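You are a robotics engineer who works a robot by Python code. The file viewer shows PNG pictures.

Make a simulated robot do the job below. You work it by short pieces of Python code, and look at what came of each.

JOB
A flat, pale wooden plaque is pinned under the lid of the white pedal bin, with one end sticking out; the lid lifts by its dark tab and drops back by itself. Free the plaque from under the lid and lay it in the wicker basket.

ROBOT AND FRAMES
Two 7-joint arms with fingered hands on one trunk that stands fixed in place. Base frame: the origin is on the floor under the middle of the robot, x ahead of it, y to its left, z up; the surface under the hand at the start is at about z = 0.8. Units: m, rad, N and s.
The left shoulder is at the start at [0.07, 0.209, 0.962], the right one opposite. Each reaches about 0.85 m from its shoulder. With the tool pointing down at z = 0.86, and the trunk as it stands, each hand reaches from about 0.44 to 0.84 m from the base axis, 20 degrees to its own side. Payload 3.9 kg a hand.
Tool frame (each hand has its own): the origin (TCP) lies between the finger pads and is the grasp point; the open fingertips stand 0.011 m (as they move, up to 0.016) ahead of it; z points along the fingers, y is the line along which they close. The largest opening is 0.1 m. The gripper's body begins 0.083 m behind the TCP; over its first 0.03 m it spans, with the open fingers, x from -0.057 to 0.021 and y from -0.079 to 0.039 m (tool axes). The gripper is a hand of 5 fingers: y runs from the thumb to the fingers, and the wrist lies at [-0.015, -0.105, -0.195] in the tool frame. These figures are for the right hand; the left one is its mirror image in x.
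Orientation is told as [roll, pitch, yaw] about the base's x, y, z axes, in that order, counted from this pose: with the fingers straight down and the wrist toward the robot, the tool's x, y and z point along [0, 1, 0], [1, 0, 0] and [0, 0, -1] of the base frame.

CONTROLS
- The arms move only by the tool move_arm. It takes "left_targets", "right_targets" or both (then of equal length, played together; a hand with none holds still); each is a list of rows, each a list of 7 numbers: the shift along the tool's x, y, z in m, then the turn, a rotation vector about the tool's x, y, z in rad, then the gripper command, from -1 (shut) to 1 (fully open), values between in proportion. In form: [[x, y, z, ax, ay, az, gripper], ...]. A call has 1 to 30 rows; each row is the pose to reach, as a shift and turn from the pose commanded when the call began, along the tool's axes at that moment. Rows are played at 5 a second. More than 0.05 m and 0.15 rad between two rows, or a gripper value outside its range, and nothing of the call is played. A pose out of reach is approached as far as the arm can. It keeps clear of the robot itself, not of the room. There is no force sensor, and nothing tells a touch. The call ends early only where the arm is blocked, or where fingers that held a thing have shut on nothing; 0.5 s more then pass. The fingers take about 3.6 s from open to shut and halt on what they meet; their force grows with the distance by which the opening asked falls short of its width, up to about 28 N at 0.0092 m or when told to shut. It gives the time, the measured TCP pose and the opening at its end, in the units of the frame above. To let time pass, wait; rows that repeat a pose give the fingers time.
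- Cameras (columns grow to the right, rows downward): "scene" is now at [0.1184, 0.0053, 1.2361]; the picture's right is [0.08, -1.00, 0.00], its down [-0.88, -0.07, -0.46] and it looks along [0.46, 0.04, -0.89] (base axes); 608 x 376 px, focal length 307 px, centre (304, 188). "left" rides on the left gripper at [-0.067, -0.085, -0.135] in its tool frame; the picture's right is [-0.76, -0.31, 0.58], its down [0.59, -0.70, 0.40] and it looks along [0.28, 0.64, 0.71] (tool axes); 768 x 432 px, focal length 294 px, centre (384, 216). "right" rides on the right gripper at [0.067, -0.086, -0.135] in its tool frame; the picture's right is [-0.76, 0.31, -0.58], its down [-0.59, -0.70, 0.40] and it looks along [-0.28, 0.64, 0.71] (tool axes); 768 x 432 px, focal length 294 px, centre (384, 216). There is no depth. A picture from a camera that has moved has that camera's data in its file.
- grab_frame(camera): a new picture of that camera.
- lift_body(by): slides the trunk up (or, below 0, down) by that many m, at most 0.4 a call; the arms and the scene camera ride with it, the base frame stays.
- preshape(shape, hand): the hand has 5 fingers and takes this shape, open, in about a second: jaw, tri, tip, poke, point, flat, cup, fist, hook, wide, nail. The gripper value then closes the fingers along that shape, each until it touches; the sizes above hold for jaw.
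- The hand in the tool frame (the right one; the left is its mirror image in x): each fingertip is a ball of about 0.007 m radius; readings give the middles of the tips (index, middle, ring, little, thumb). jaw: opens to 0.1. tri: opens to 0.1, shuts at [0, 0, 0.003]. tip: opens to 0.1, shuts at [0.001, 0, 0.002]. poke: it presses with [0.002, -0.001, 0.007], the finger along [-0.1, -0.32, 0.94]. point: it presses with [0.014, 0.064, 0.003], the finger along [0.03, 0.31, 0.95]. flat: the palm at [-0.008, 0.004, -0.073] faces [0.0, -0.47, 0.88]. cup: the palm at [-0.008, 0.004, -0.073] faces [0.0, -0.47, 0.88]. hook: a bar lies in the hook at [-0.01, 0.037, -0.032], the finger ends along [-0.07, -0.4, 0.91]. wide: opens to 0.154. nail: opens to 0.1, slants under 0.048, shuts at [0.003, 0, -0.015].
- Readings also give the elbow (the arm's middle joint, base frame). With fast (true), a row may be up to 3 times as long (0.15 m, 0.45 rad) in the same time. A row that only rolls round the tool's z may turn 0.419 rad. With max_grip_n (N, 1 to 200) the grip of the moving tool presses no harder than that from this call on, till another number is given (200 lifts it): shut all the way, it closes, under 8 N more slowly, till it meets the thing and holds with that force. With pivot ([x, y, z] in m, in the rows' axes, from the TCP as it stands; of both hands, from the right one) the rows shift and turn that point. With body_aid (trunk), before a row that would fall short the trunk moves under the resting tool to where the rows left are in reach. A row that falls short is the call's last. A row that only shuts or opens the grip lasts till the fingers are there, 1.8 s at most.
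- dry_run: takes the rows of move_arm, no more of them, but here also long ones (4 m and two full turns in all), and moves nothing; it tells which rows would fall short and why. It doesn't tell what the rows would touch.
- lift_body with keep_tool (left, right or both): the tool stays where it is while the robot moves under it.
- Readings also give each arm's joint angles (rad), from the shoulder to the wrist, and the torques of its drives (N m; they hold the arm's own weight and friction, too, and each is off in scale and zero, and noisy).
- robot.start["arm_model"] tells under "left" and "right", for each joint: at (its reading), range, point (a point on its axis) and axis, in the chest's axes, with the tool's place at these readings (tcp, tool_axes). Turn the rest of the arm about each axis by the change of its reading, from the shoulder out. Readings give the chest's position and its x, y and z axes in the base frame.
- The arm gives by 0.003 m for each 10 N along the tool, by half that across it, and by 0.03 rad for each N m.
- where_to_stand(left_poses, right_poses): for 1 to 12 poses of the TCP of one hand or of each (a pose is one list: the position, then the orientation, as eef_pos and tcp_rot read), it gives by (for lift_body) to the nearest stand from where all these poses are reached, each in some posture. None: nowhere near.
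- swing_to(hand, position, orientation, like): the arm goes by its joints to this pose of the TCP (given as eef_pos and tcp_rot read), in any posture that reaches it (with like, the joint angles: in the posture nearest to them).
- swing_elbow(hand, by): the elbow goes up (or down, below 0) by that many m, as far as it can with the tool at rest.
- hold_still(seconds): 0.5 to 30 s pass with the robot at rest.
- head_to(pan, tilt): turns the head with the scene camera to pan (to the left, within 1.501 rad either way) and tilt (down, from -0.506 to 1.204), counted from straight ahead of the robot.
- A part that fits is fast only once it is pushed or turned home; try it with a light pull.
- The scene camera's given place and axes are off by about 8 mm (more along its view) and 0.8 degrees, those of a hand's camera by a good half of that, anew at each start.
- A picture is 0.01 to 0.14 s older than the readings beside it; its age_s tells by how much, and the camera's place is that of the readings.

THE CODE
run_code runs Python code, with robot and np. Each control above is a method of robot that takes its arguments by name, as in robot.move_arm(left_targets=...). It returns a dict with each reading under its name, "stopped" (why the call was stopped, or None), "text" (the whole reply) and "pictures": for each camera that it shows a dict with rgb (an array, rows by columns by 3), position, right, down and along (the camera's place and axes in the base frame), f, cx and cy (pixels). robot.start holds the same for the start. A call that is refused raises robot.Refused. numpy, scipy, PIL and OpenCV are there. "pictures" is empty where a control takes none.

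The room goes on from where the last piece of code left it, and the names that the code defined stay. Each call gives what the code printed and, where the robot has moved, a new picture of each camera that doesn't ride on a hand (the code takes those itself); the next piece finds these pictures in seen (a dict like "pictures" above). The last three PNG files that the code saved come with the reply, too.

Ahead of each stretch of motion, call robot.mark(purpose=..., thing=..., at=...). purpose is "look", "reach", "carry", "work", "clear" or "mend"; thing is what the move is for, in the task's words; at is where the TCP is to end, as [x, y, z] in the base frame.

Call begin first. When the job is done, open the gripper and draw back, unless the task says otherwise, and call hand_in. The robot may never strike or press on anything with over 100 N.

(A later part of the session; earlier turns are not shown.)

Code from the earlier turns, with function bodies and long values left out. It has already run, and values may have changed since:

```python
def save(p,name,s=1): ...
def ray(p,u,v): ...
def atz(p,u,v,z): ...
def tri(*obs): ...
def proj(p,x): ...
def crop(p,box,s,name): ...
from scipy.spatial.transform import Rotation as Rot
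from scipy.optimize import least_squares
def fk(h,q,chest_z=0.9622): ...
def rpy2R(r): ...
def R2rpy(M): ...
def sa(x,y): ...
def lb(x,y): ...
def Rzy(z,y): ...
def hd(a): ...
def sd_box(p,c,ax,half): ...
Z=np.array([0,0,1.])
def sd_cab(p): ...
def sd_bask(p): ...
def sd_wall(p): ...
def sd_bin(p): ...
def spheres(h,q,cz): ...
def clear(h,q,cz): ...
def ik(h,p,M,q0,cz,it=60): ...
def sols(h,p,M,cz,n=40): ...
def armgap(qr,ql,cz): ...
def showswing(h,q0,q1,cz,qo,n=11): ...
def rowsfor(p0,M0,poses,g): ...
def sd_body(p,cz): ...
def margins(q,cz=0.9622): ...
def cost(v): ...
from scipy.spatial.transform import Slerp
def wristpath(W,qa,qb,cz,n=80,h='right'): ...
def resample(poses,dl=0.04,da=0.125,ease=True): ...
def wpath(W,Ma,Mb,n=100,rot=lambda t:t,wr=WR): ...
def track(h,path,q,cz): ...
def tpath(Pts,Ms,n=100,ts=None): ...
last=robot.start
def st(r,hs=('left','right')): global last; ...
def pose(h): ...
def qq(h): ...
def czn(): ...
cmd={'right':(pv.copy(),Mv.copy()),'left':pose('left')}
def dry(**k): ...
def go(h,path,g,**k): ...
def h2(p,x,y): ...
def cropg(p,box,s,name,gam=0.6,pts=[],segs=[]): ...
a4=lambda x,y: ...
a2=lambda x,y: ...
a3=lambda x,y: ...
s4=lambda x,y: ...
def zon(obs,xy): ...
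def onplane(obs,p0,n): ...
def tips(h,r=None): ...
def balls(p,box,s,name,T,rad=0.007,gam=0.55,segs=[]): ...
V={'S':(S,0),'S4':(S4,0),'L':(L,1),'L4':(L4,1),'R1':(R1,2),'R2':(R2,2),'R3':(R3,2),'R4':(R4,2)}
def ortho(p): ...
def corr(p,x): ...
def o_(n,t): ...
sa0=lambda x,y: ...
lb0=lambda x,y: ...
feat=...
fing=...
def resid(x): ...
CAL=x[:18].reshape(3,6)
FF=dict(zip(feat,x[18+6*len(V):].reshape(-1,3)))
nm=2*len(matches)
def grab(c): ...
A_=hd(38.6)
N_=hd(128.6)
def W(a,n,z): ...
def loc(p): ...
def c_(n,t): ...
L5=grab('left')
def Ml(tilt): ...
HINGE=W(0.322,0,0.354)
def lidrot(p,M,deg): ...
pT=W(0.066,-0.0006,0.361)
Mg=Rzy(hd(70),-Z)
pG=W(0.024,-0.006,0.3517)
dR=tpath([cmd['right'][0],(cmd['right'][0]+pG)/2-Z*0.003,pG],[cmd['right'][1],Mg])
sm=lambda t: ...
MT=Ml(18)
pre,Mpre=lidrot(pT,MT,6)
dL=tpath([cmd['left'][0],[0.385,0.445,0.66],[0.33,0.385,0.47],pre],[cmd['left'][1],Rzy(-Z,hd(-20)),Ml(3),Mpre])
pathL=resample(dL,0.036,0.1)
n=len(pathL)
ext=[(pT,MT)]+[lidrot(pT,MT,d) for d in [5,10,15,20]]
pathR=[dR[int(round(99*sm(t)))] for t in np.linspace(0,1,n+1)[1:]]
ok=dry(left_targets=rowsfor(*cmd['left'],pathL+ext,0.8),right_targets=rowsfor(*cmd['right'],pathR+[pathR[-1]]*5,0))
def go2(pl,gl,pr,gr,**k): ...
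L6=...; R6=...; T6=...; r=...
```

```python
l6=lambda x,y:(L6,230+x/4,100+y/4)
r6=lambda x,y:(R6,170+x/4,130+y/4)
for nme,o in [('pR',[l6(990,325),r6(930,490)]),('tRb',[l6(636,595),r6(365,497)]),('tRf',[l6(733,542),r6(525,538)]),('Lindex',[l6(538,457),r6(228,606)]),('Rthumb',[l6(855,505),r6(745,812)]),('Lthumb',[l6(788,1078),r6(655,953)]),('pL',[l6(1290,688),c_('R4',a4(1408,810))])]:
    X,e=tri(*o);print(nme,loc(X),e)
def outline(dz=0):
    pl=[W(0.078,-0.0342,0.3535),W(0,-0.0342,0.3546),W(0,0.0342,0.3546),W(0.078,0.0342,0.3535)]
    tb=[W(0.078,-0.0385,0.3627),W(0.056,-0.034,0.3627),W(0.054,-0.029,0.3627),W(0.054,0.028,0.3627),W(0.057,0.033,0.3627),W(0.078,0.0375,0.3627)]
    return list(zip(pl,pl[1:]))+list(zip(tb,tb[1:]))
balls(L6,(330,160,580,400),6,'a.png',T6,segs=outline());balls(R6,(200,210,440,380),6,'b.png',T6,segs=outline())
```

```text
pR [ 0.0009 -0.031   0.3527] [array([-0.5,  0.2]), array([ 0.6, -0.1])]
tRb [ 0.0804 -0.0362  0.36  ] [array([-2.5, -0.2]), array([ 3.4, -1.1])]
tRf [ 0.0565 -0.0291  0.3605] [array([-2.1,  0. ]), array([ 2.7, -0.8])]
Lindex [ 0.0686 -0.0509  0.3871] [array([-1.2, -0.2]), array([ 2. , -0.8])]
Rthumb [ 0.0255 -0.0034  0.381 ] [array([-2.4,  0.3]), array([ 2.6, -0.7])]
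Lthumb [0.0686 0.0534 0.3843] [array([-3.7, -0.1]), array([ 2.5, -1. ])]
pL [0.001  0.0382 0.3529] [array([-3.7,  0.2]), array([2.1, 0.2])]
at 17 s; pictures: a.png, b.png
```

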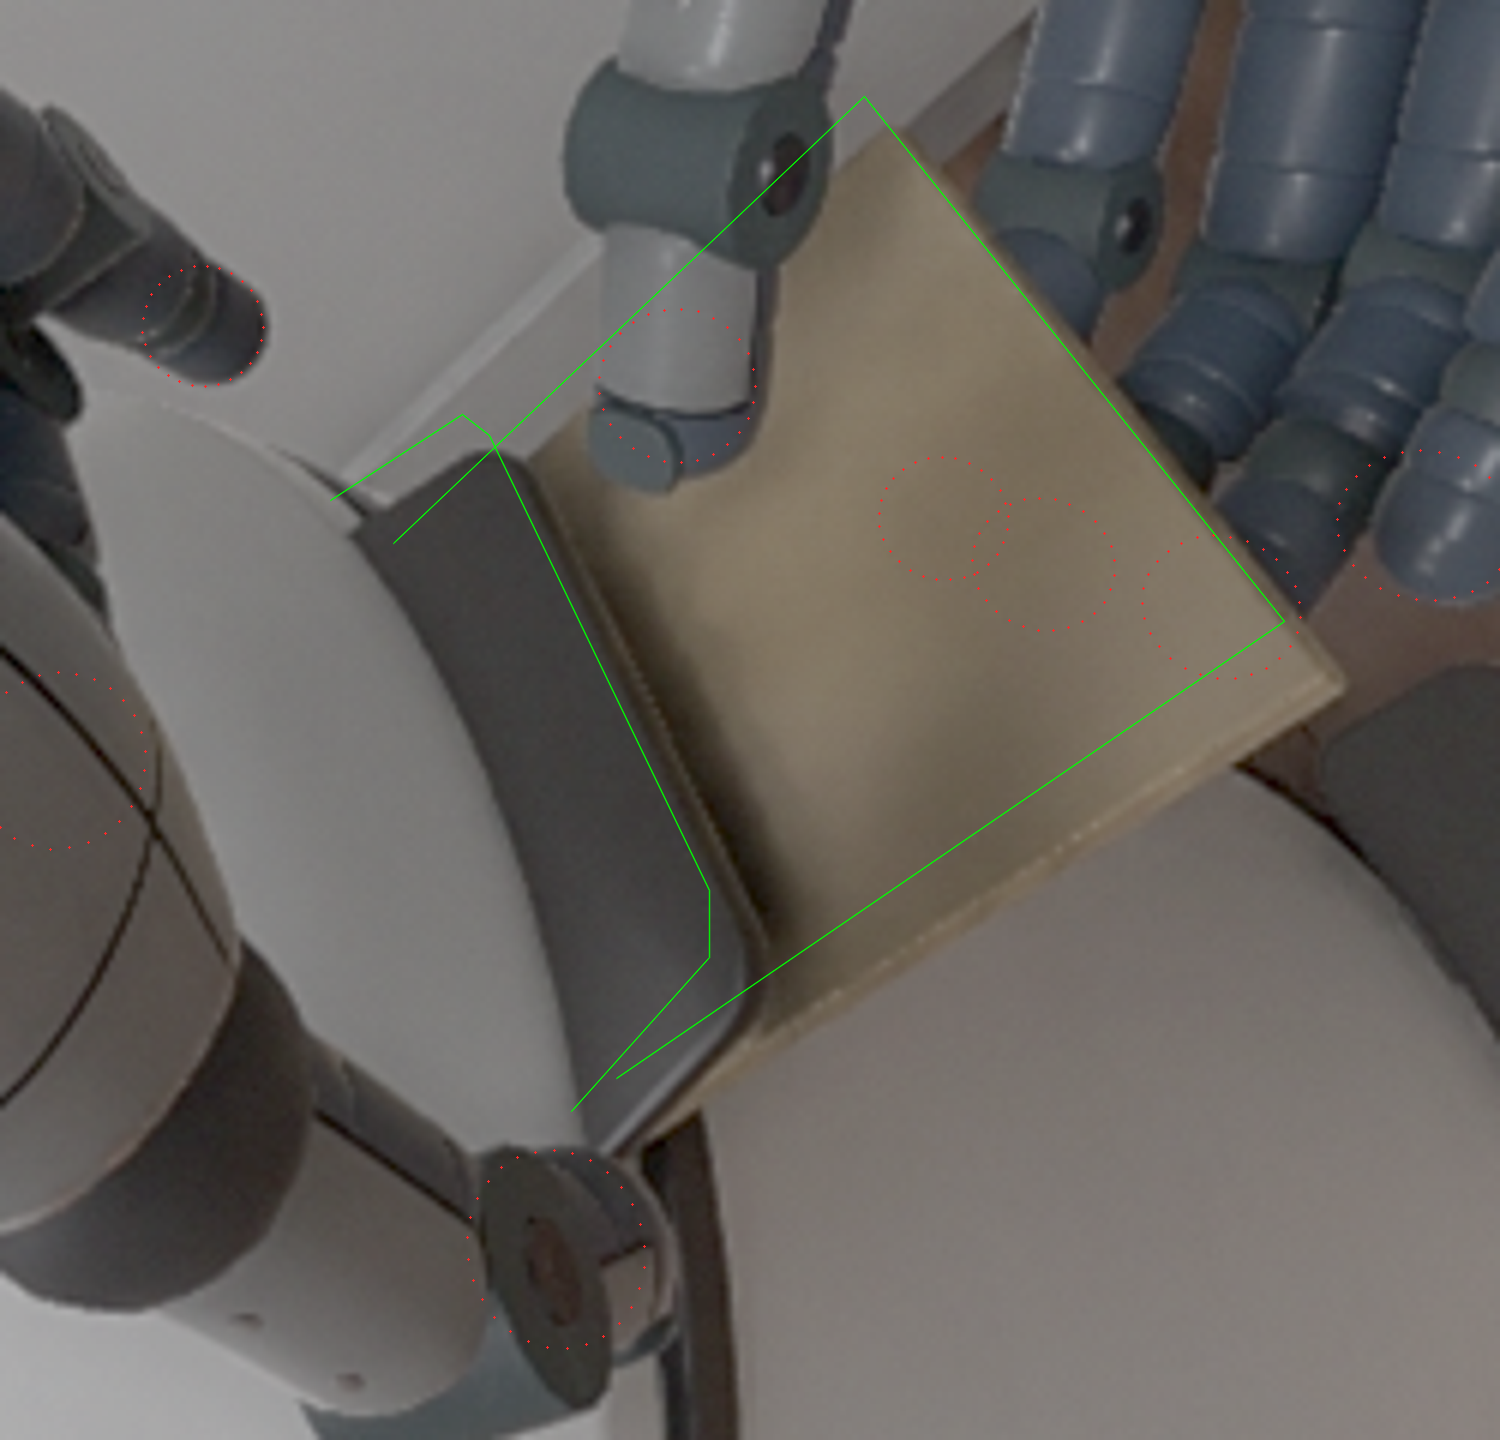

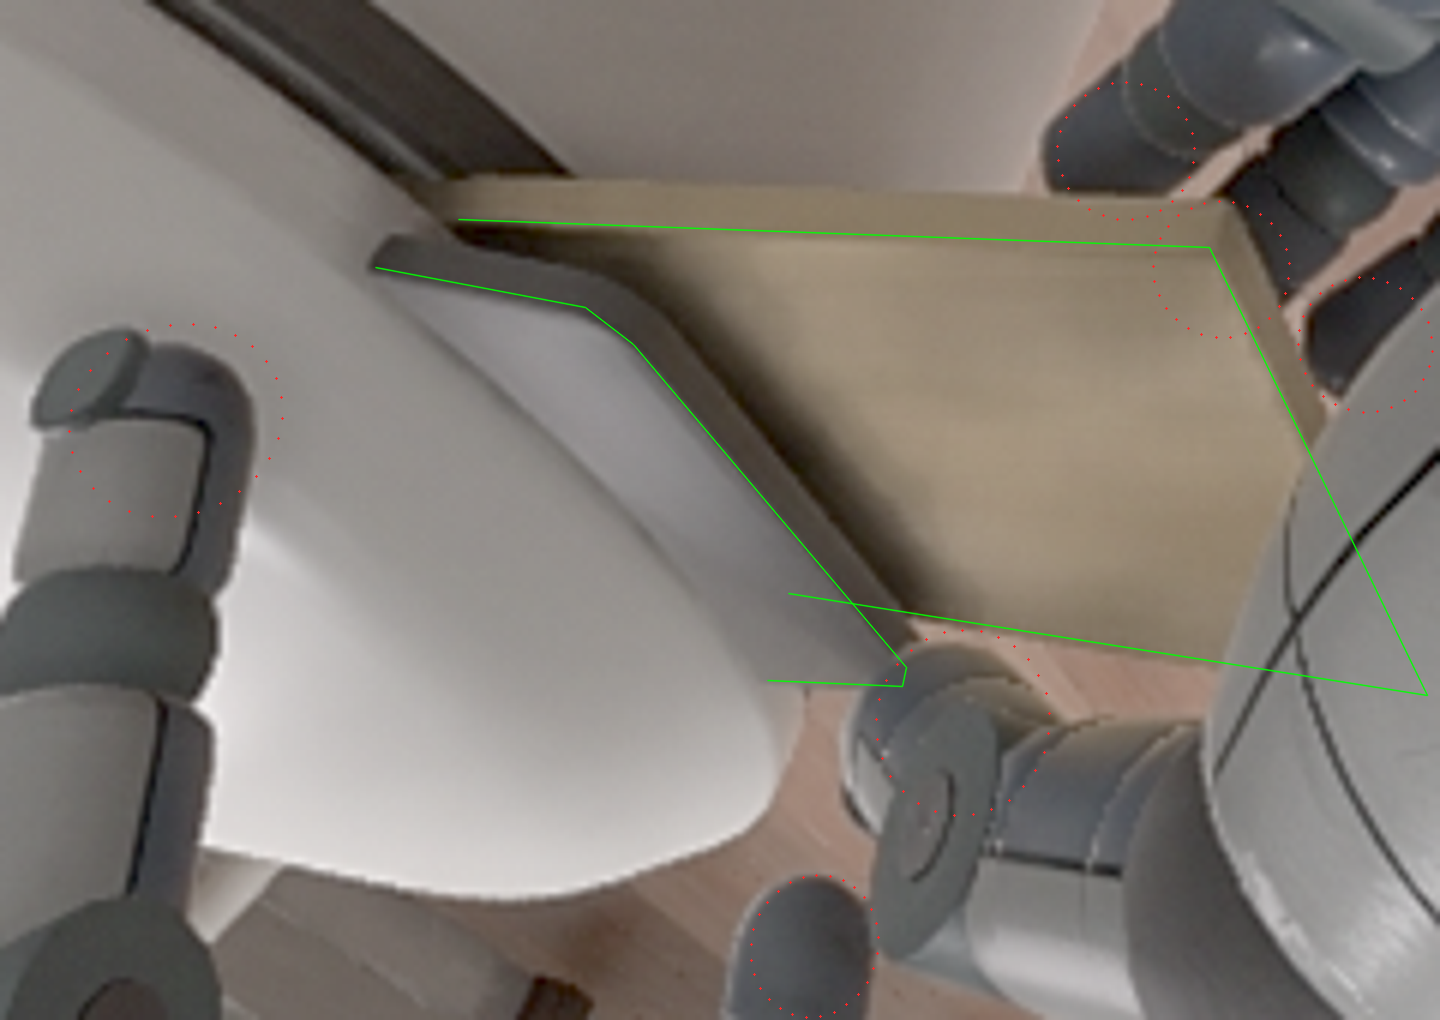

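```python
raw=lambda c:robot.grab_frame(camera=c)['pictures'][c]
V['L6']=(raw('left'),1);V['R6']=(raw('right'),2)
la=lambda x,y:('L6',330+x/6,160+y/6)
ra=lambda x,y:('R6',200+x/6,210+y/6)
feat['pR']+=[la(886,126),ra(1212,252)]
feat['pL']+=[la(1332,672)]
feat['tRb']+=[la(352,535),ra(366,266)]
fing=fing[:6]+[('L6',T6[0],230+538/4,100+457/4),('L6',T6[4],230+788/4,100+1078/4),('L6',T6[9],230+855/4,100+505/4),('L6',T6[8],230+1372/4,100+592/4),
 ('R6',T6[0],170+228/4,130+606/4),('R6',T6[4],170+655/4,130+953/4),('R6',T6[9],170+745/4,130+812/4),('R6',T6[5],170+860/4,130+420/4)]
x0=np.r_[CAL.ravel(),np.zeros(6*len(V)),np.concatenate([FF[k] for k in feat])]
sol=least_squares(resid,x0,x_scale=0.01,max_nfev=40);x=sol.x
CAL=x[:18].reshape(3,6);print(CAL);print(x[18:18+6*len(V)].reshape(-1,6))
FF=dict(zip(feat,x[18+6*len(V):].reshape(-1,3)));print({k:loc(v) for k,v in FF.items()})
nf=2*sum(len(v) for v in feat.values());print((sol.fun[nm:nm+nf]*0.4).round(1),(sol.fun[nm+nf:nm+nf+28]*2).round(1))
VC={k:corr(p,x[6*c:6*c+6]+x[18+6*i:24+6*i]) for i,(k,(p,c)) in enumerate(V.items())}
L6=VC['L6'];R6=VC['R6']
for nme,o in [('pR',[l6(990,325),r6(930,490)]),('tRb',[l6(636,595),r6(365,497)]),('tRf',[l6(733,542),r6(525,538)]),('Lindex',[l6(538,457),r6(228,606)]),('Rthumb',[l6(855,505),r6(745,812)]),('Lthumb',[l6(788,1078),r6(655,953)])]:
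    X,e=tri(*o);print(nme,loc(X),e)
print('plaque bottom',zon(c_('R6',ra(1228,197)),FF['pR']),'tab bottom',zon(c_('R6',ra(395,233)),FF['tRb']))
zt=FF['tRb'][2]
for xy in [(352,535),(420,490),(480,452),(530,500),(735,945),(725,1020),(670,1080),(595,1148)]: print(loc(atz(*c_('L6',la(*xy)),zt)))
print('plaque edge',loc(onplane(c_('R6',ra(460,223)),FF['pR'],N_)))
```

```text
[[-0.0019  0.0024  0.0031 -0.003  -0.0095  0.0044]
 [-0.0024 -0.002  -0.0005  0.0017 -0.0004 -0.0038]
 [ 0.002  -0.0008  0.0115  0.0038 -0.0034  0.0051]]
[[-0.      0.0001  0.0001  0.0001 -0.0001 -0.    ]
 [-0.     -0.0001 -0.0001 -0.0002 -0.0001  0.0001]
 [-0.      0.      0.0002 -0.0005  0.0001 -0.001 ]
 [ 0.0002  0.0001 -0.0002 -0.0001  0.0001 -0.0002]
 [ 0.0001  0.     -0.0001  0.0005 -0.     -0.0007]
 [-0.0003 -0.0006  0.0002 -0.0004 -0.0008  0.0011]
 [ 0.0001  0.0009 -0.0004 -0.002  -0.0001  0.0001]
 [-0.0001 -0.0003  0.0003  0.002   0.     -0.    ]
 [-0.0003 -0.0002 -0.      0.0006 -0.0003  0.001 ]
 [ 0.0002 -0.      0.0004 -0.      0.0007 -0.0002]]
{'pR': array([ 0.0009, -0.0319,  0.353 ]), 'pL': array([0.0011, 0.0371, 0.353 ]), 'tRb': array([ 0.0798, -0.0363,  0.3606]), 'tLb': array([0.079 , 0.0395, 0.3621])}
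[-0.4  0.  -0.1 -0.1 -0.5  0.   0.   0.1  0.1  0.5  0.1  0.2  0.9 -0.2
 -0.3 -0.   0.4 -0.1 -0.3 -0.2  0.5  0.1 -0.3  0.1 -0.1  0.3 -0.1  0.2
 -0.4  0.   0.2  0.  -0.2 -0.3 -0.1 -0.   0.1 -0.  -0.5 -0.   0.3  0.
  0.3 -0.1  0.2  0.2 -0.  -0.3 -0.3 -0.3  0.3 -0.1 -0.   0.2] [-0.3  0.5  0.  -0.6 -1.4 -1.6  0.2  1.4  1.6 -0.1  0.5 -0.7  0.7  1.3
 -1.   1.8  1.7 -0.7 -1.7  0.5 -2.6 -0.4  0.6  1.4  2.6 -0.6  1.8 -0. ]
pR [ 0.001  -0.0318  0.3532] [array([ 0.8, -0.3]), array([-1.2,  0.1])]
tRb [ 0.0794 -0.0364  0.3605] [array([-0.4, -0. ]), array([ 0.6, -0.2])]
tRf [ 0.0557 -0.0295  0.3609] [array([-0.1, -0. ]), array([ 0.1, -0. ])]
Lindex [ 0.0676 -0.0508  0.3871] [array([1.1, 0.1]), array([-1.8,  0.7])]
Rthumb [ 0.0253 -0.0046  0.3807] [array([-0.3,  0. ]), array([ 0.3, -0.1])]
Lthumb [0.0684 0.052  0.384 ] [array([-0.7, -0. ]), array([ 0.5, -0.2])]
plaque bottom [0.2765 0.2991 0.3477] tab bottom [0.3406 0.3449 0.3567]
[ 0.0794 -0.0359  0.3606]
[ 0.0677 -0.0337  0.3606]
[ 0.0581 -0.0317  0.3606]
[ 0.055  -0.022   0.3606]
[0.0563 0.0307 0.3606]
[0.0607 0.0357 0.3606]
[0.0688 0.0374 0.3606]
[0.0797 0.0387 0.3606]
plaque edge [ 0.0784 -0.0319  0.3519]
at 17 s; pictures: none, as the robot has not moved
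```

```python
def lin(a,b,n,ease=True):
    sl=Slerp([0,1],Rot.from_matrix([a[1],b[1]]));o=[]
    for t in np.linspace(0,1,n+1)[1:]:
        s=min(1,sm(t)) if ease else t;o.append((a[0]+(np.array(b[0])-a[0])*s,sl(s).as_matrix()))
    return o
pT=W(0.067,0.0003,0.3607);pG=W(0.026,-0.004,0.3492)
n=6
r=go2(lin(cmd['left'],(pT,MT),n)+[(pT,MT)],list(np.linspace(0.8,0.68,n))+[0.68],lin(cmd['right'],(pG,Mg),n)+[(pG,Mg)],list(np.linspace(-0.3,-0.8,n))+[-1],max_grip_n=22)
print(loc(tips('left')),loc(tips('right')))
def look(tag=''):
    global Ln,Rn,Sn,Tn
    Ln=grab('left');Rn=grab('right');Sn=grab('scene');Tn=np.r_[tips('left'),tips('right')]
    balls(Ln,(230,80,620,432),4,'a.png',Tn[[0,4,9]],gam=0.6);balls(Rn,(170,130,560,432),4,'b.png',Tn[[0,4,9]],gam=0.6)
look()
```

```text
every row is in reach
t 20.4 stopped None chest [-0.0004, 0.0002, 0.7222]
left [0.3062, 0.3658, 0.3599] [0.312, 0.002, -0.893] open 0.0845 q [1.899 2.452 0.789 2.332 1.187 0.883 1.73 ] el [-0.1223, 0.407, 0.6378] {'cab': 0.16, 'bask': 0.354, 'wall': 0.583, 'bin': -0.017}
right [0.2782, 0.3355, 0.3491] [2.365, 1.564, 0.451] open 0.0007 q [ 0.714 -0.026  1.351  1.634 -0.208  0.897  0.644] el [0.252, -0.1689, 0.504] {'cab': 0.055, 'bask': 0.301, 'wall': 0.22, 'bin': 0.056}
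err left [-0.0018  0.0003 -0.0008] [0.0002 0.0029 0.0041]
err right [-0.0004 -0.001  -0.0001] [ 0.0029 -0.0061  0.0059]
[[ 0.0658 -0.0464  0.3586]
 [ 0.0646  0.0133  0.3924]
 [ 0.0754  0.0177  0.4058]
 [ 0.0834  0.0171  0.4166]
 [ 0.0659  0.051   0.3565]] [[ 0.0293 -0.0079  0.3424]
 [ 0.0228  0.0073  0.3418]
 [ 0.0108  0.0185  0.3412]
 [-0.0084  0.0258  0.3422]
 [ 0.0267 -0.003   0.3574]]
at 20 s; pictures: scene, a.png, b.png
```

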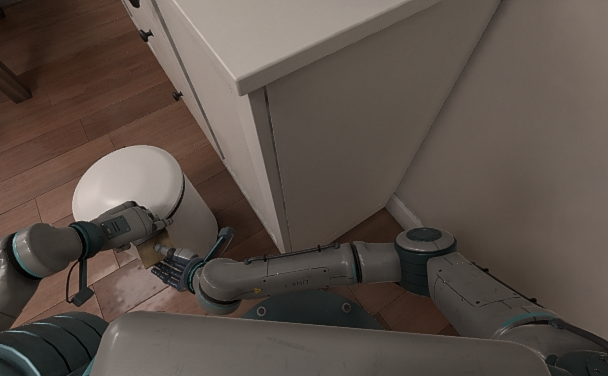

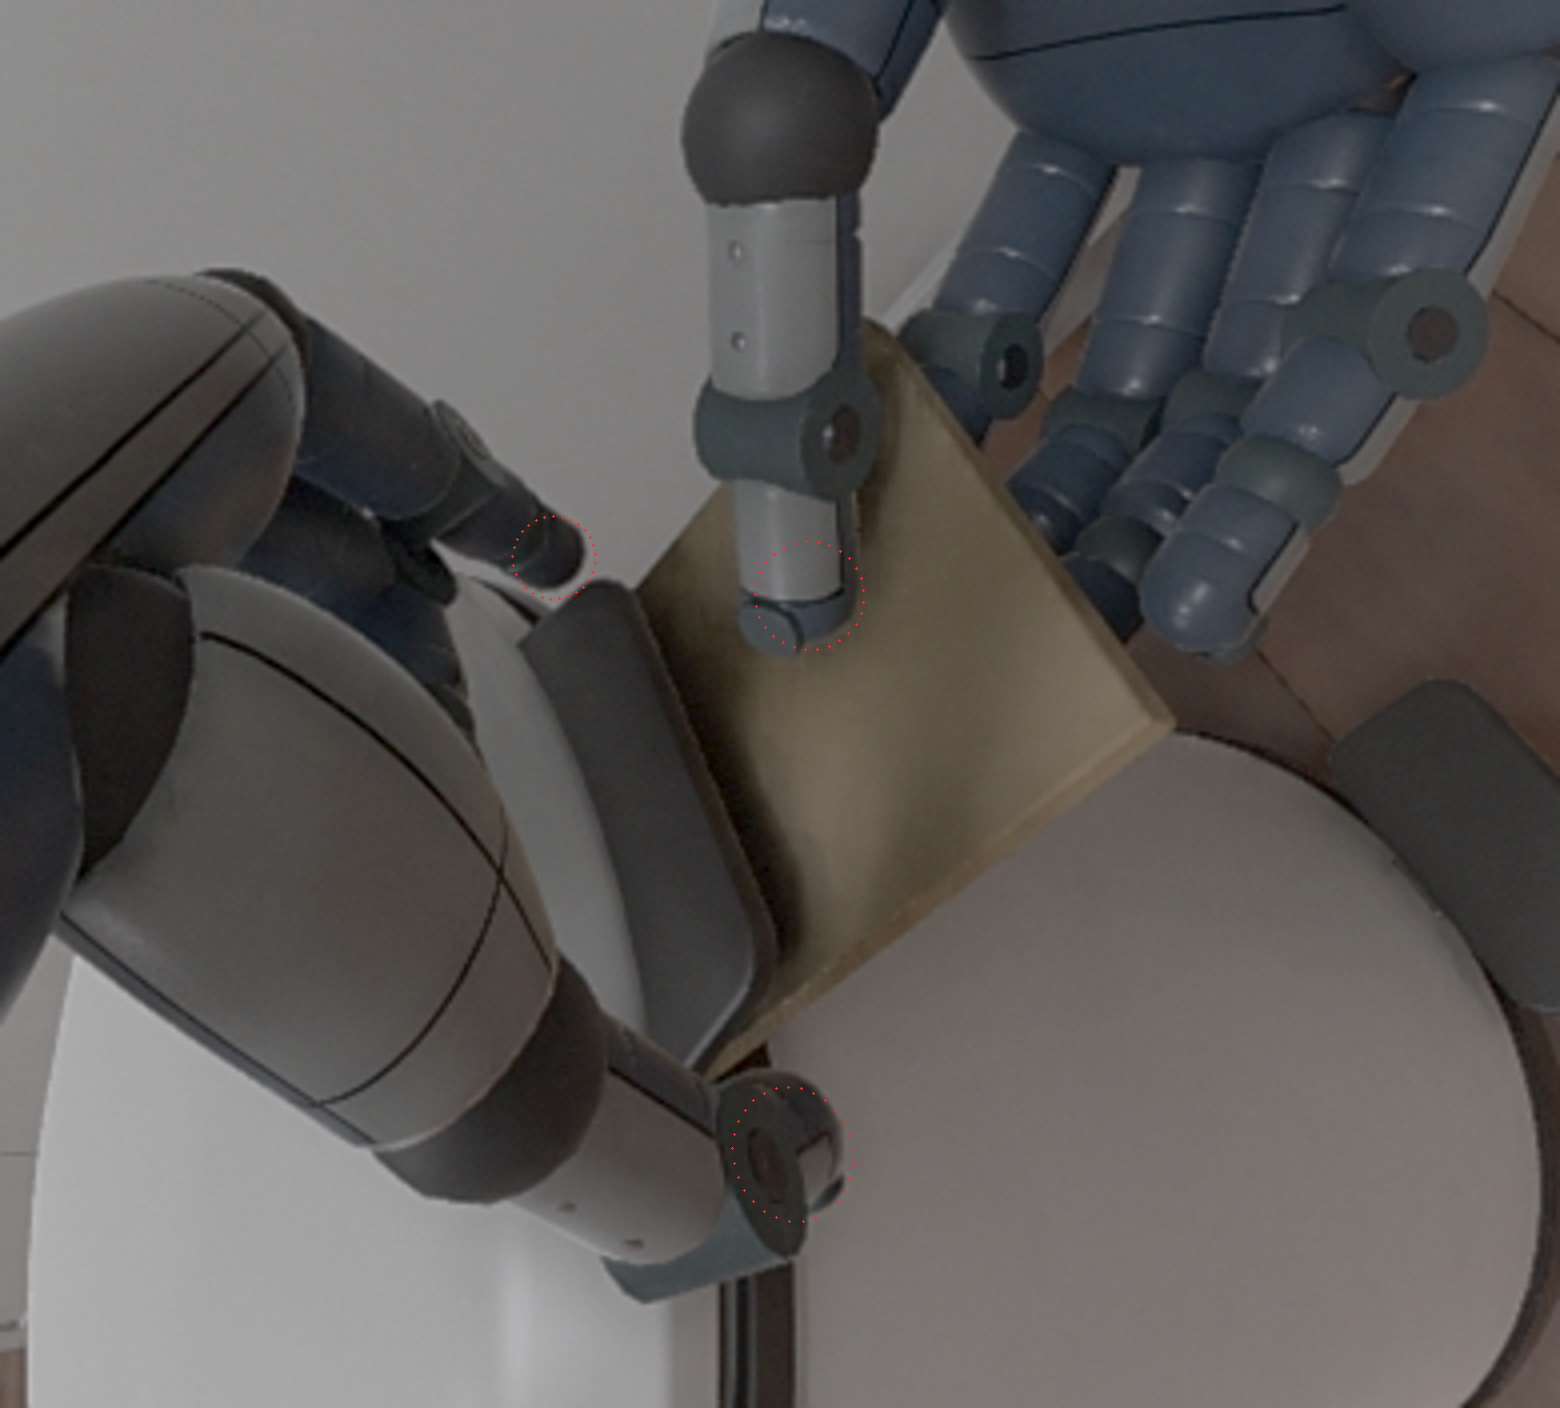

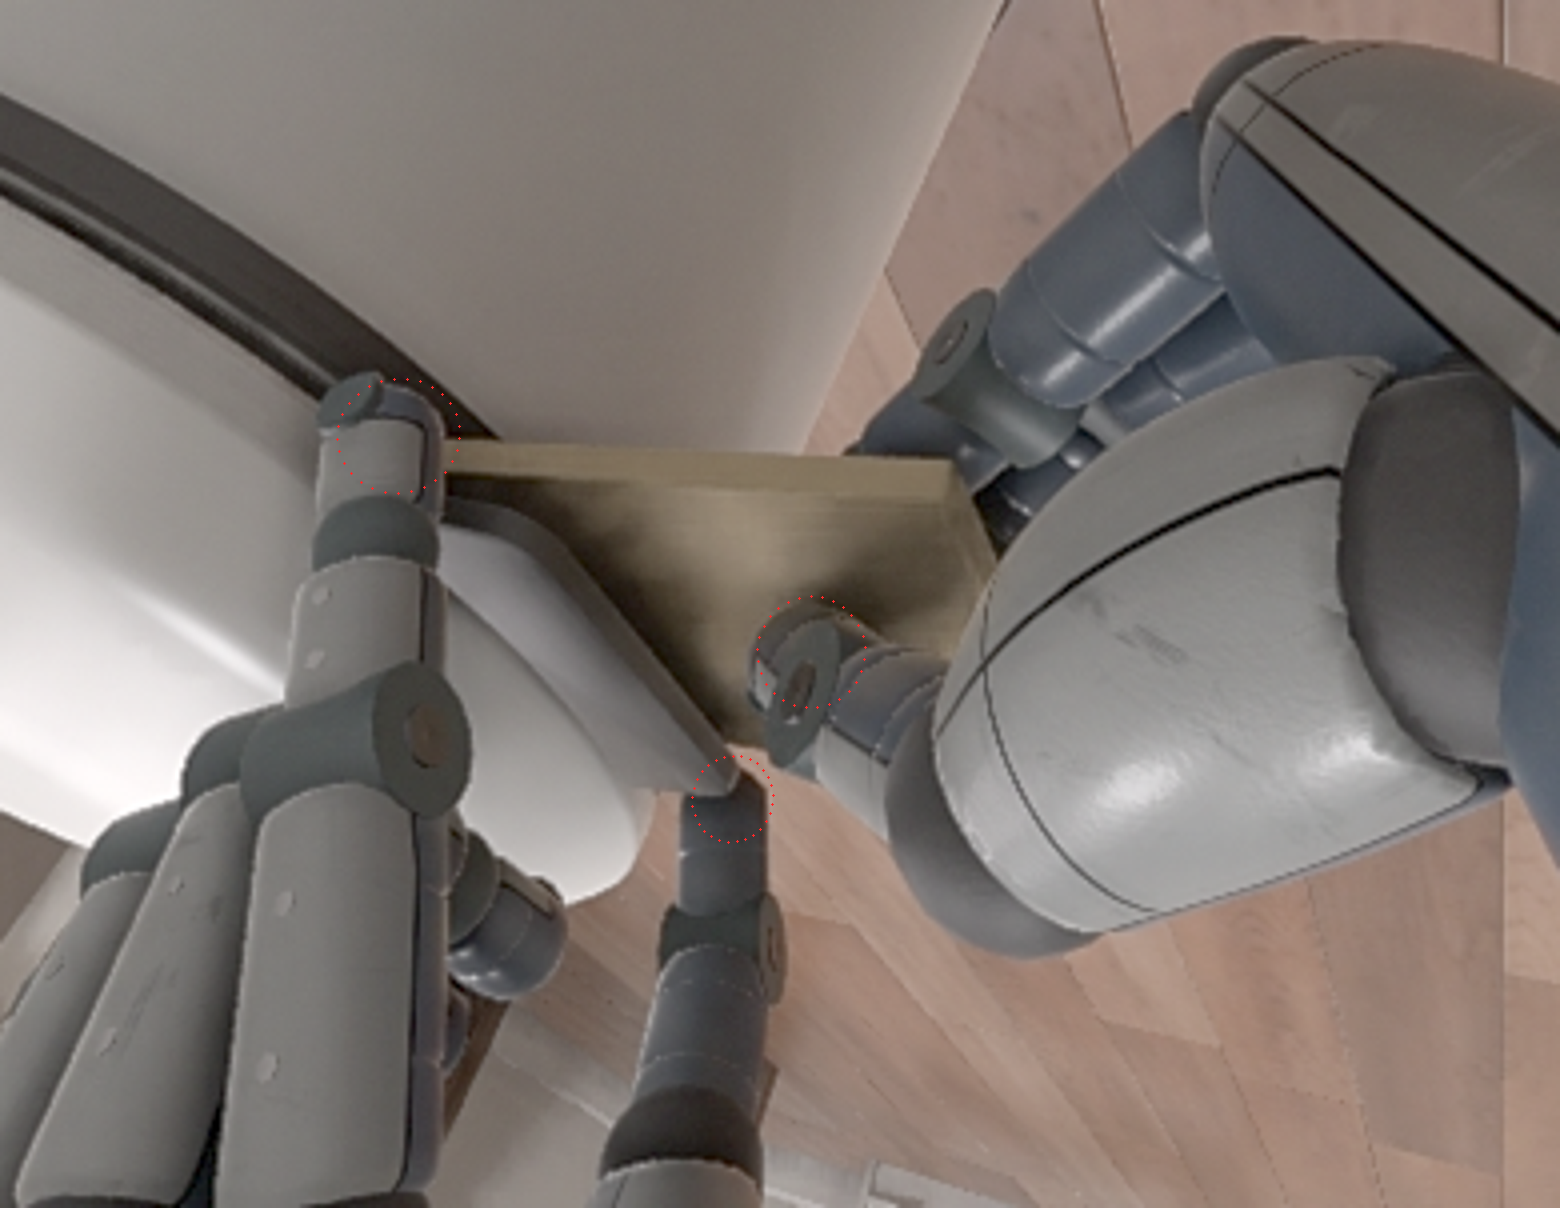

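```python
ln=lambda x,y:(Ln,230+x/4,80+y/4)
rn=lambda x,y:(Rn,170+x/4,130+y/4)
for nme,o in [('tRf',[ln(606,583),rn(527,546)]),('tLf',[ln(750,970),rn(728,785)]),('Lindex',[ln(545,552),rn(383,435)]),('Lthumb',[ln(780,1140),rn(725,808)]),('pR',[ln(866,320),rn(942,498)])]:
    X,e=tri(*o);print(nme,loc(X),e)
cropg(Ln,(330,190,450,390),7,'a.png',0.45)
tq0={h:np.array(last[h+'_joint torques']) for h in cmd};print(tq0)
```

```text
tRf [ 0.0546 -0.0295  0.3618] [array([-0.2,  0. ]), array([ 0.2, -0.1])]
tLf [0.056  0.0331 0.3619] [array([ 0.8, -0.2]), array([-0.6,  0.3])]
Lindex [ 0.0664 -0.048   0.3598] [array([-0.1,  0. ]), array([ 0.2, -0.1])]
Lthumb [0.0654 0.0495 0.3587] [array([-0.7,  0.1]), array([ 0.5, -0.2])]
pR [ 0.     -0.0312  0.3537] [array([ 0.1, -0. ]), array([-0.1,  0. ])]
{'right': array([ 7.05, -6.33,  6.3 ,  6.45, -0.29, -0.46,  0.16]), 'left': array([-1.21, -3.34,  6.03,  4.86,  0.34, -0.32,  0.04])}
at 20 s; pictures: a.png
```

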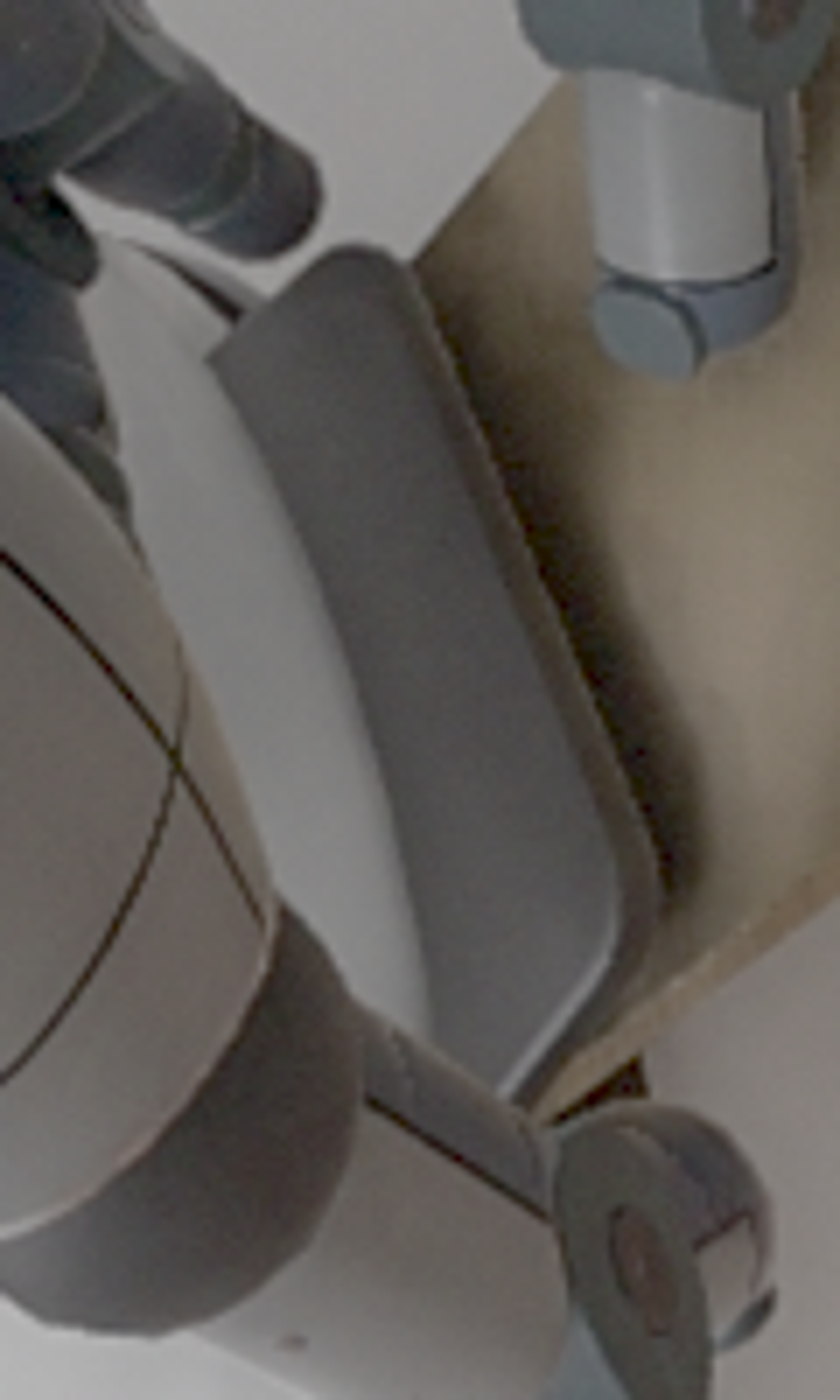

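```python
pT=W(0.0685,0.0008,0.3597)
r=go('left',[(pT,MT),(pT,MT)],[0.6,0.15],max_grip_n=16)
print(loc(tips('left')));print(last['left_joint torques'])
look()
```

```text
every row is in reach
t 21.6 stopped None chest [-0.0005, 0.0002, 0.7217]
left [0.3078, 0.3675, 0.3597] [0.316, 0.002, -0.892] open 0.0698 q [1.873 2.428 0.798 2.327 1.211 0.852 1.744] el [-0.1171, 0.4132, 0.6395] {'cab': 0.161, 'bask': 0.354, 'wall': 0.583, 'bin': -0.019}
err [-0.0011  0.0007  0.    ] [ 0.0027 -0.0002  0.0051]
[[ 0.0686 -0.0383  0.3564]
 [ 0.0635  0.0166  0.3989]
 [ 0.0766  0.0202  0.4117]
 [ 0.0815  0.0193  0.4225]
 [ 0.068   0.0444  0.3565]]
[-1.21, -2.55, 6.67, 4.2, 0.23, -0.5, -0.06]
at 22 s; pictures: scene, a.png, b.png
```

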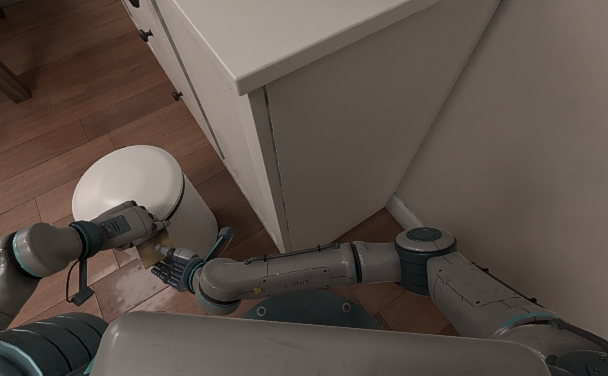

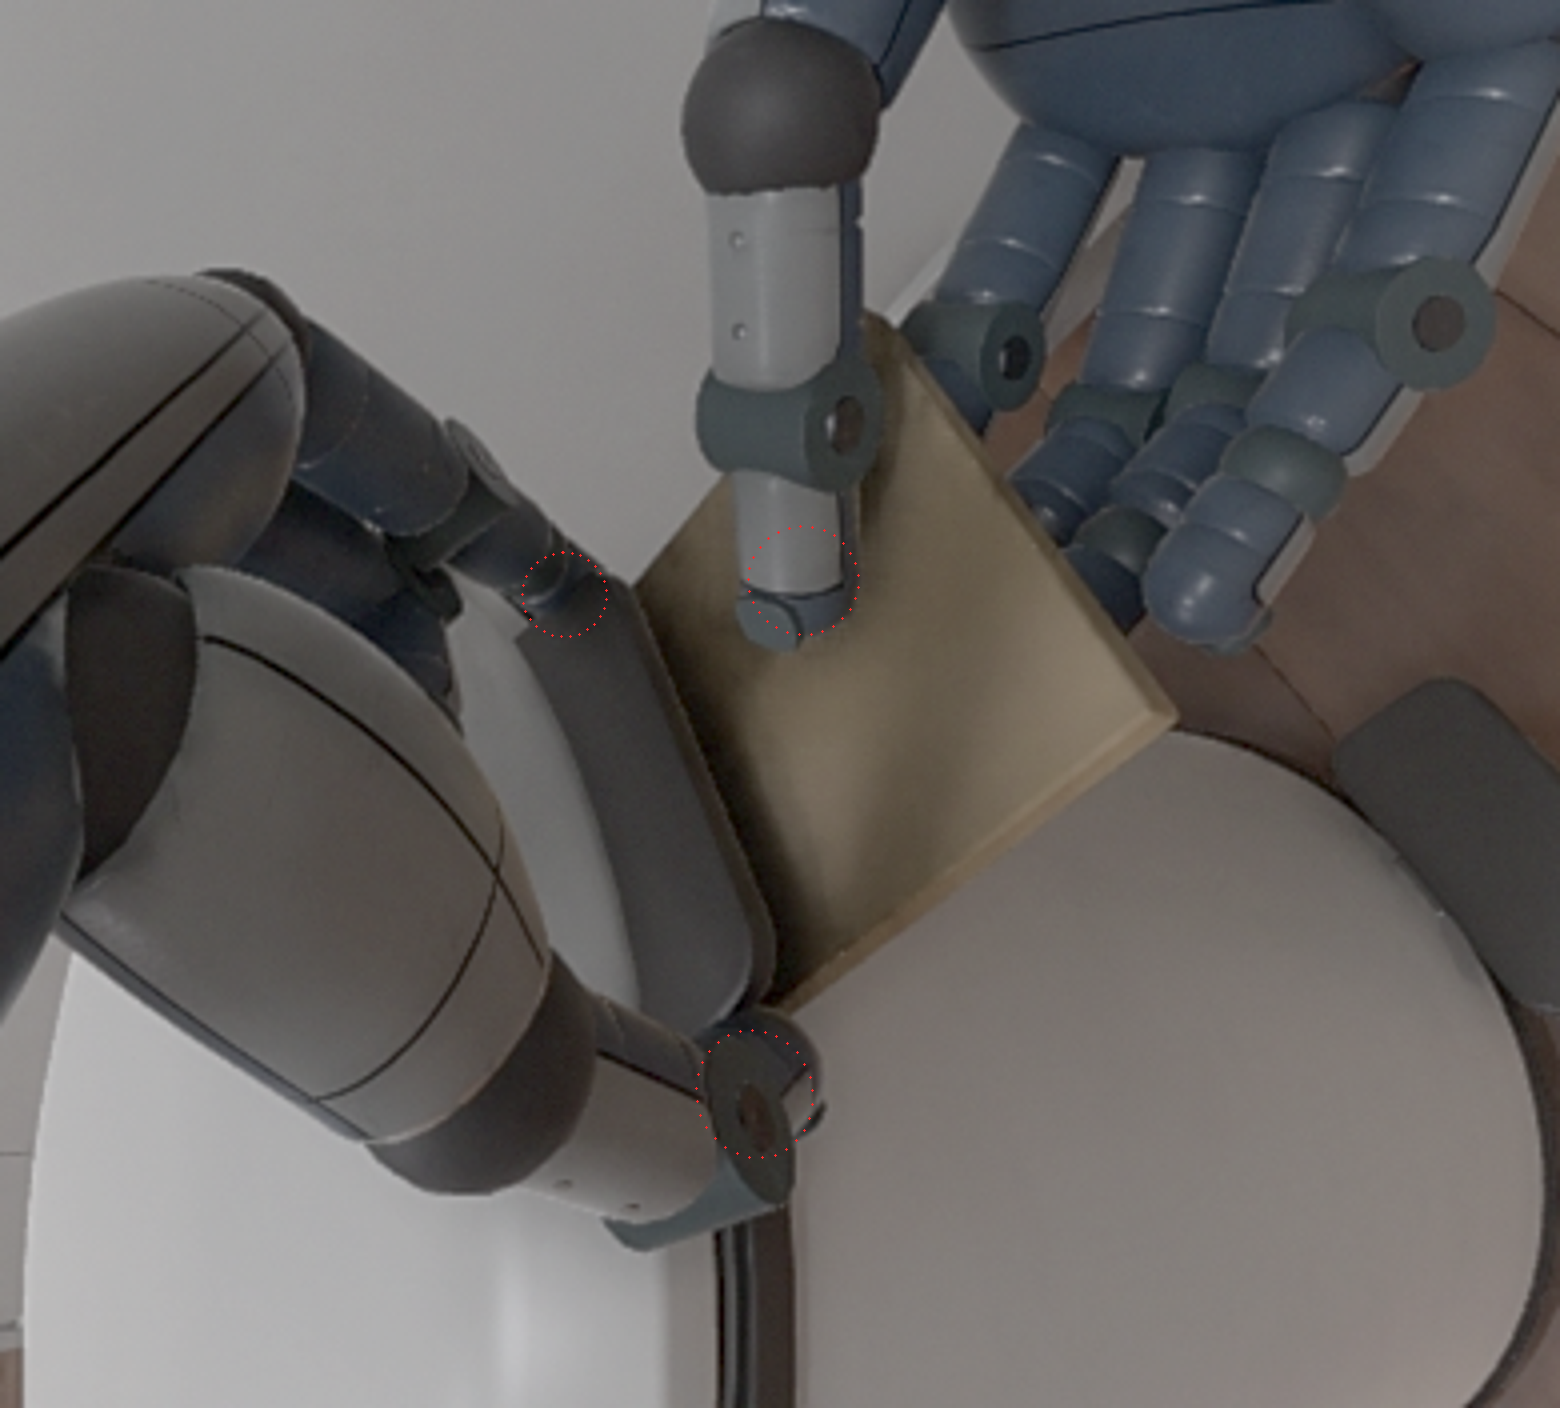

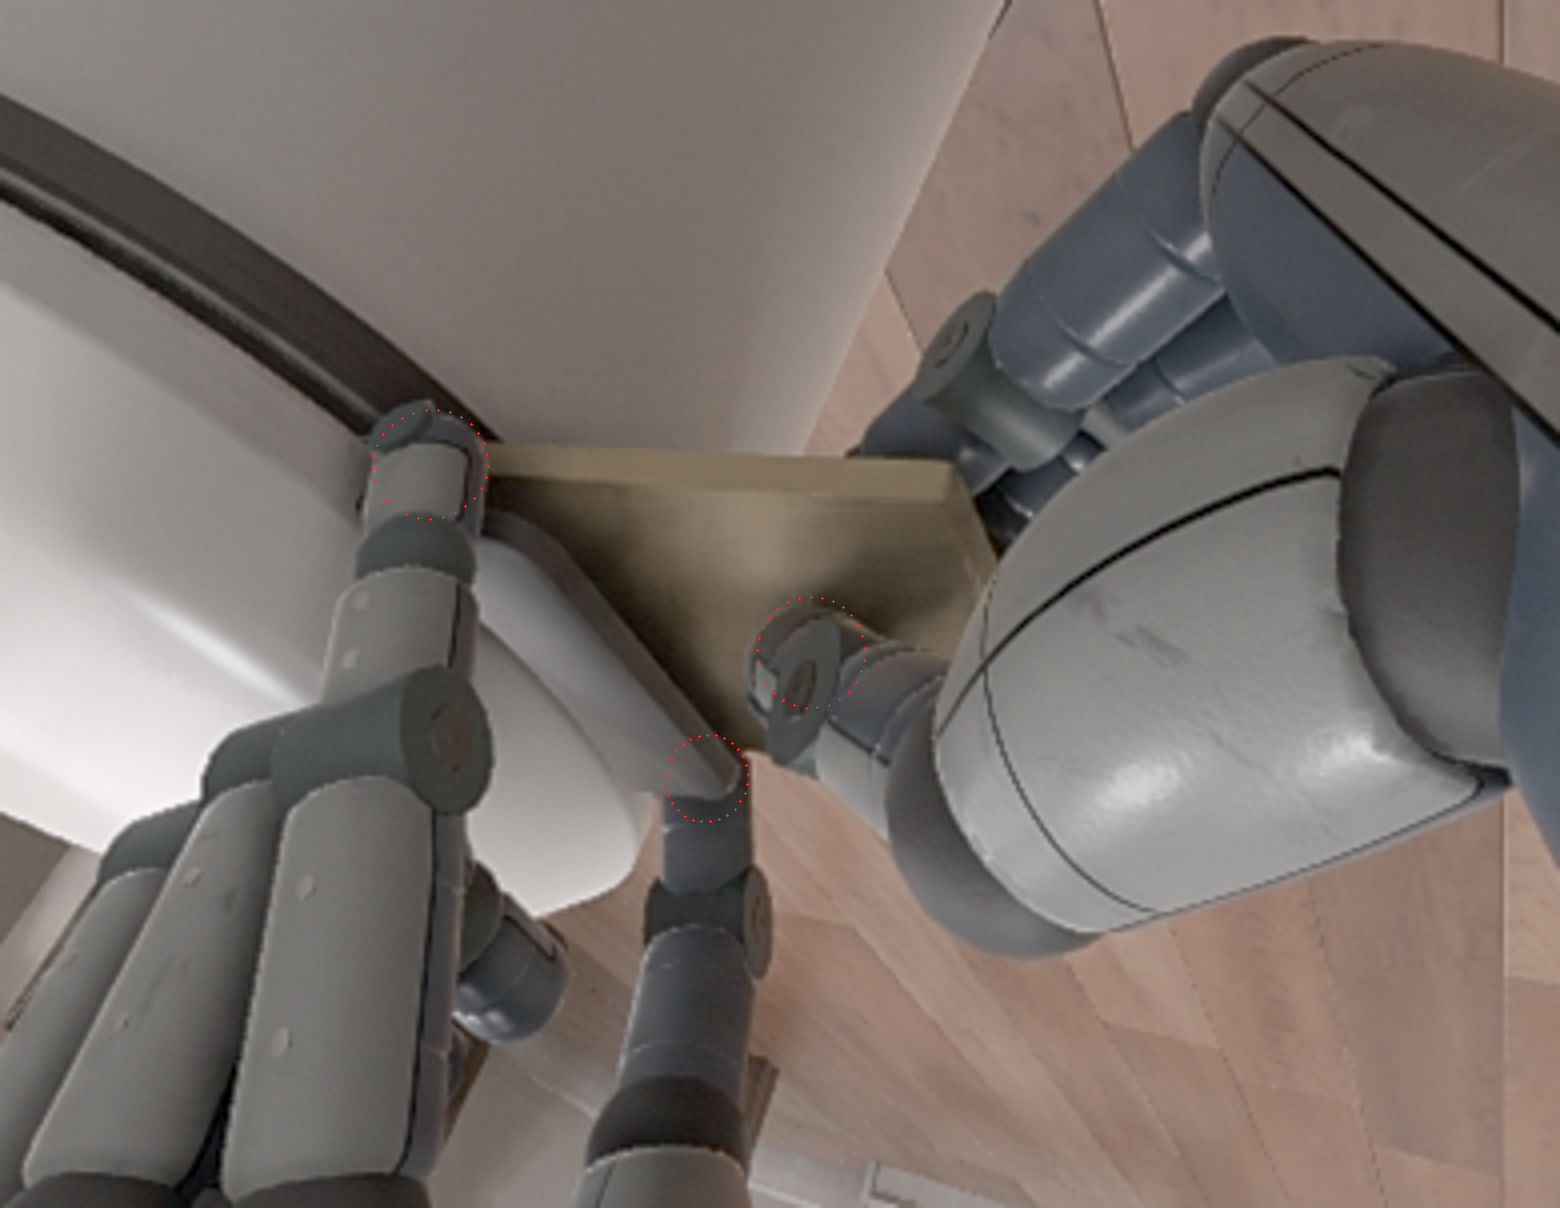

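```python
HINGE=W(0.323,0.002,0.352)
robot.mark(purpose='work',thing='lid of the pedal bin, by its dark tab',at=[float(v) for v in lidrot(pT,MT,20)[0]])
r=go('left',[lidrot(pT,MT,d) for d in [0.7,1.8,3.3,5]],0.15)
print(loc(tips('left')));print(last['left_joint torques'],last['right_opening'])
look()
```

```text
every row is in reach
t 22.9 stopped None chest [-0.001, 0.0014, 0.7215]
left [0.3094, 0.3686, 0.3799] [0.229, 0.001, -0.897] open 0.0695 q [1.812 2.349 0.916 2.32  1.321 0.927 1.77 ] el [-0.1061, 0.4318, 0.6571] {'cab': 0.16, 'bask': 0.354, 'wall': 0.583, 'bin': 0.002}
err [-0.0007  0.0008 -0.002 ] [ 0.0021 -0.001   0.0001]
[[ 0.0701 -0.0384  0.3766]
 [ 0.0666  0.0167  0.4297]
 [ 0.08    0.0208  0.439 ]
 [ 0.0874  0.0183  0.449 ]
 [ 0.0699  0.0443  0.3766]]
[-0.61, -2.13, 7.51, 4.37, 0.41, -0.41, -0.07] 0.0005
at 23 s; pictures: scene, a.png, b.png
```

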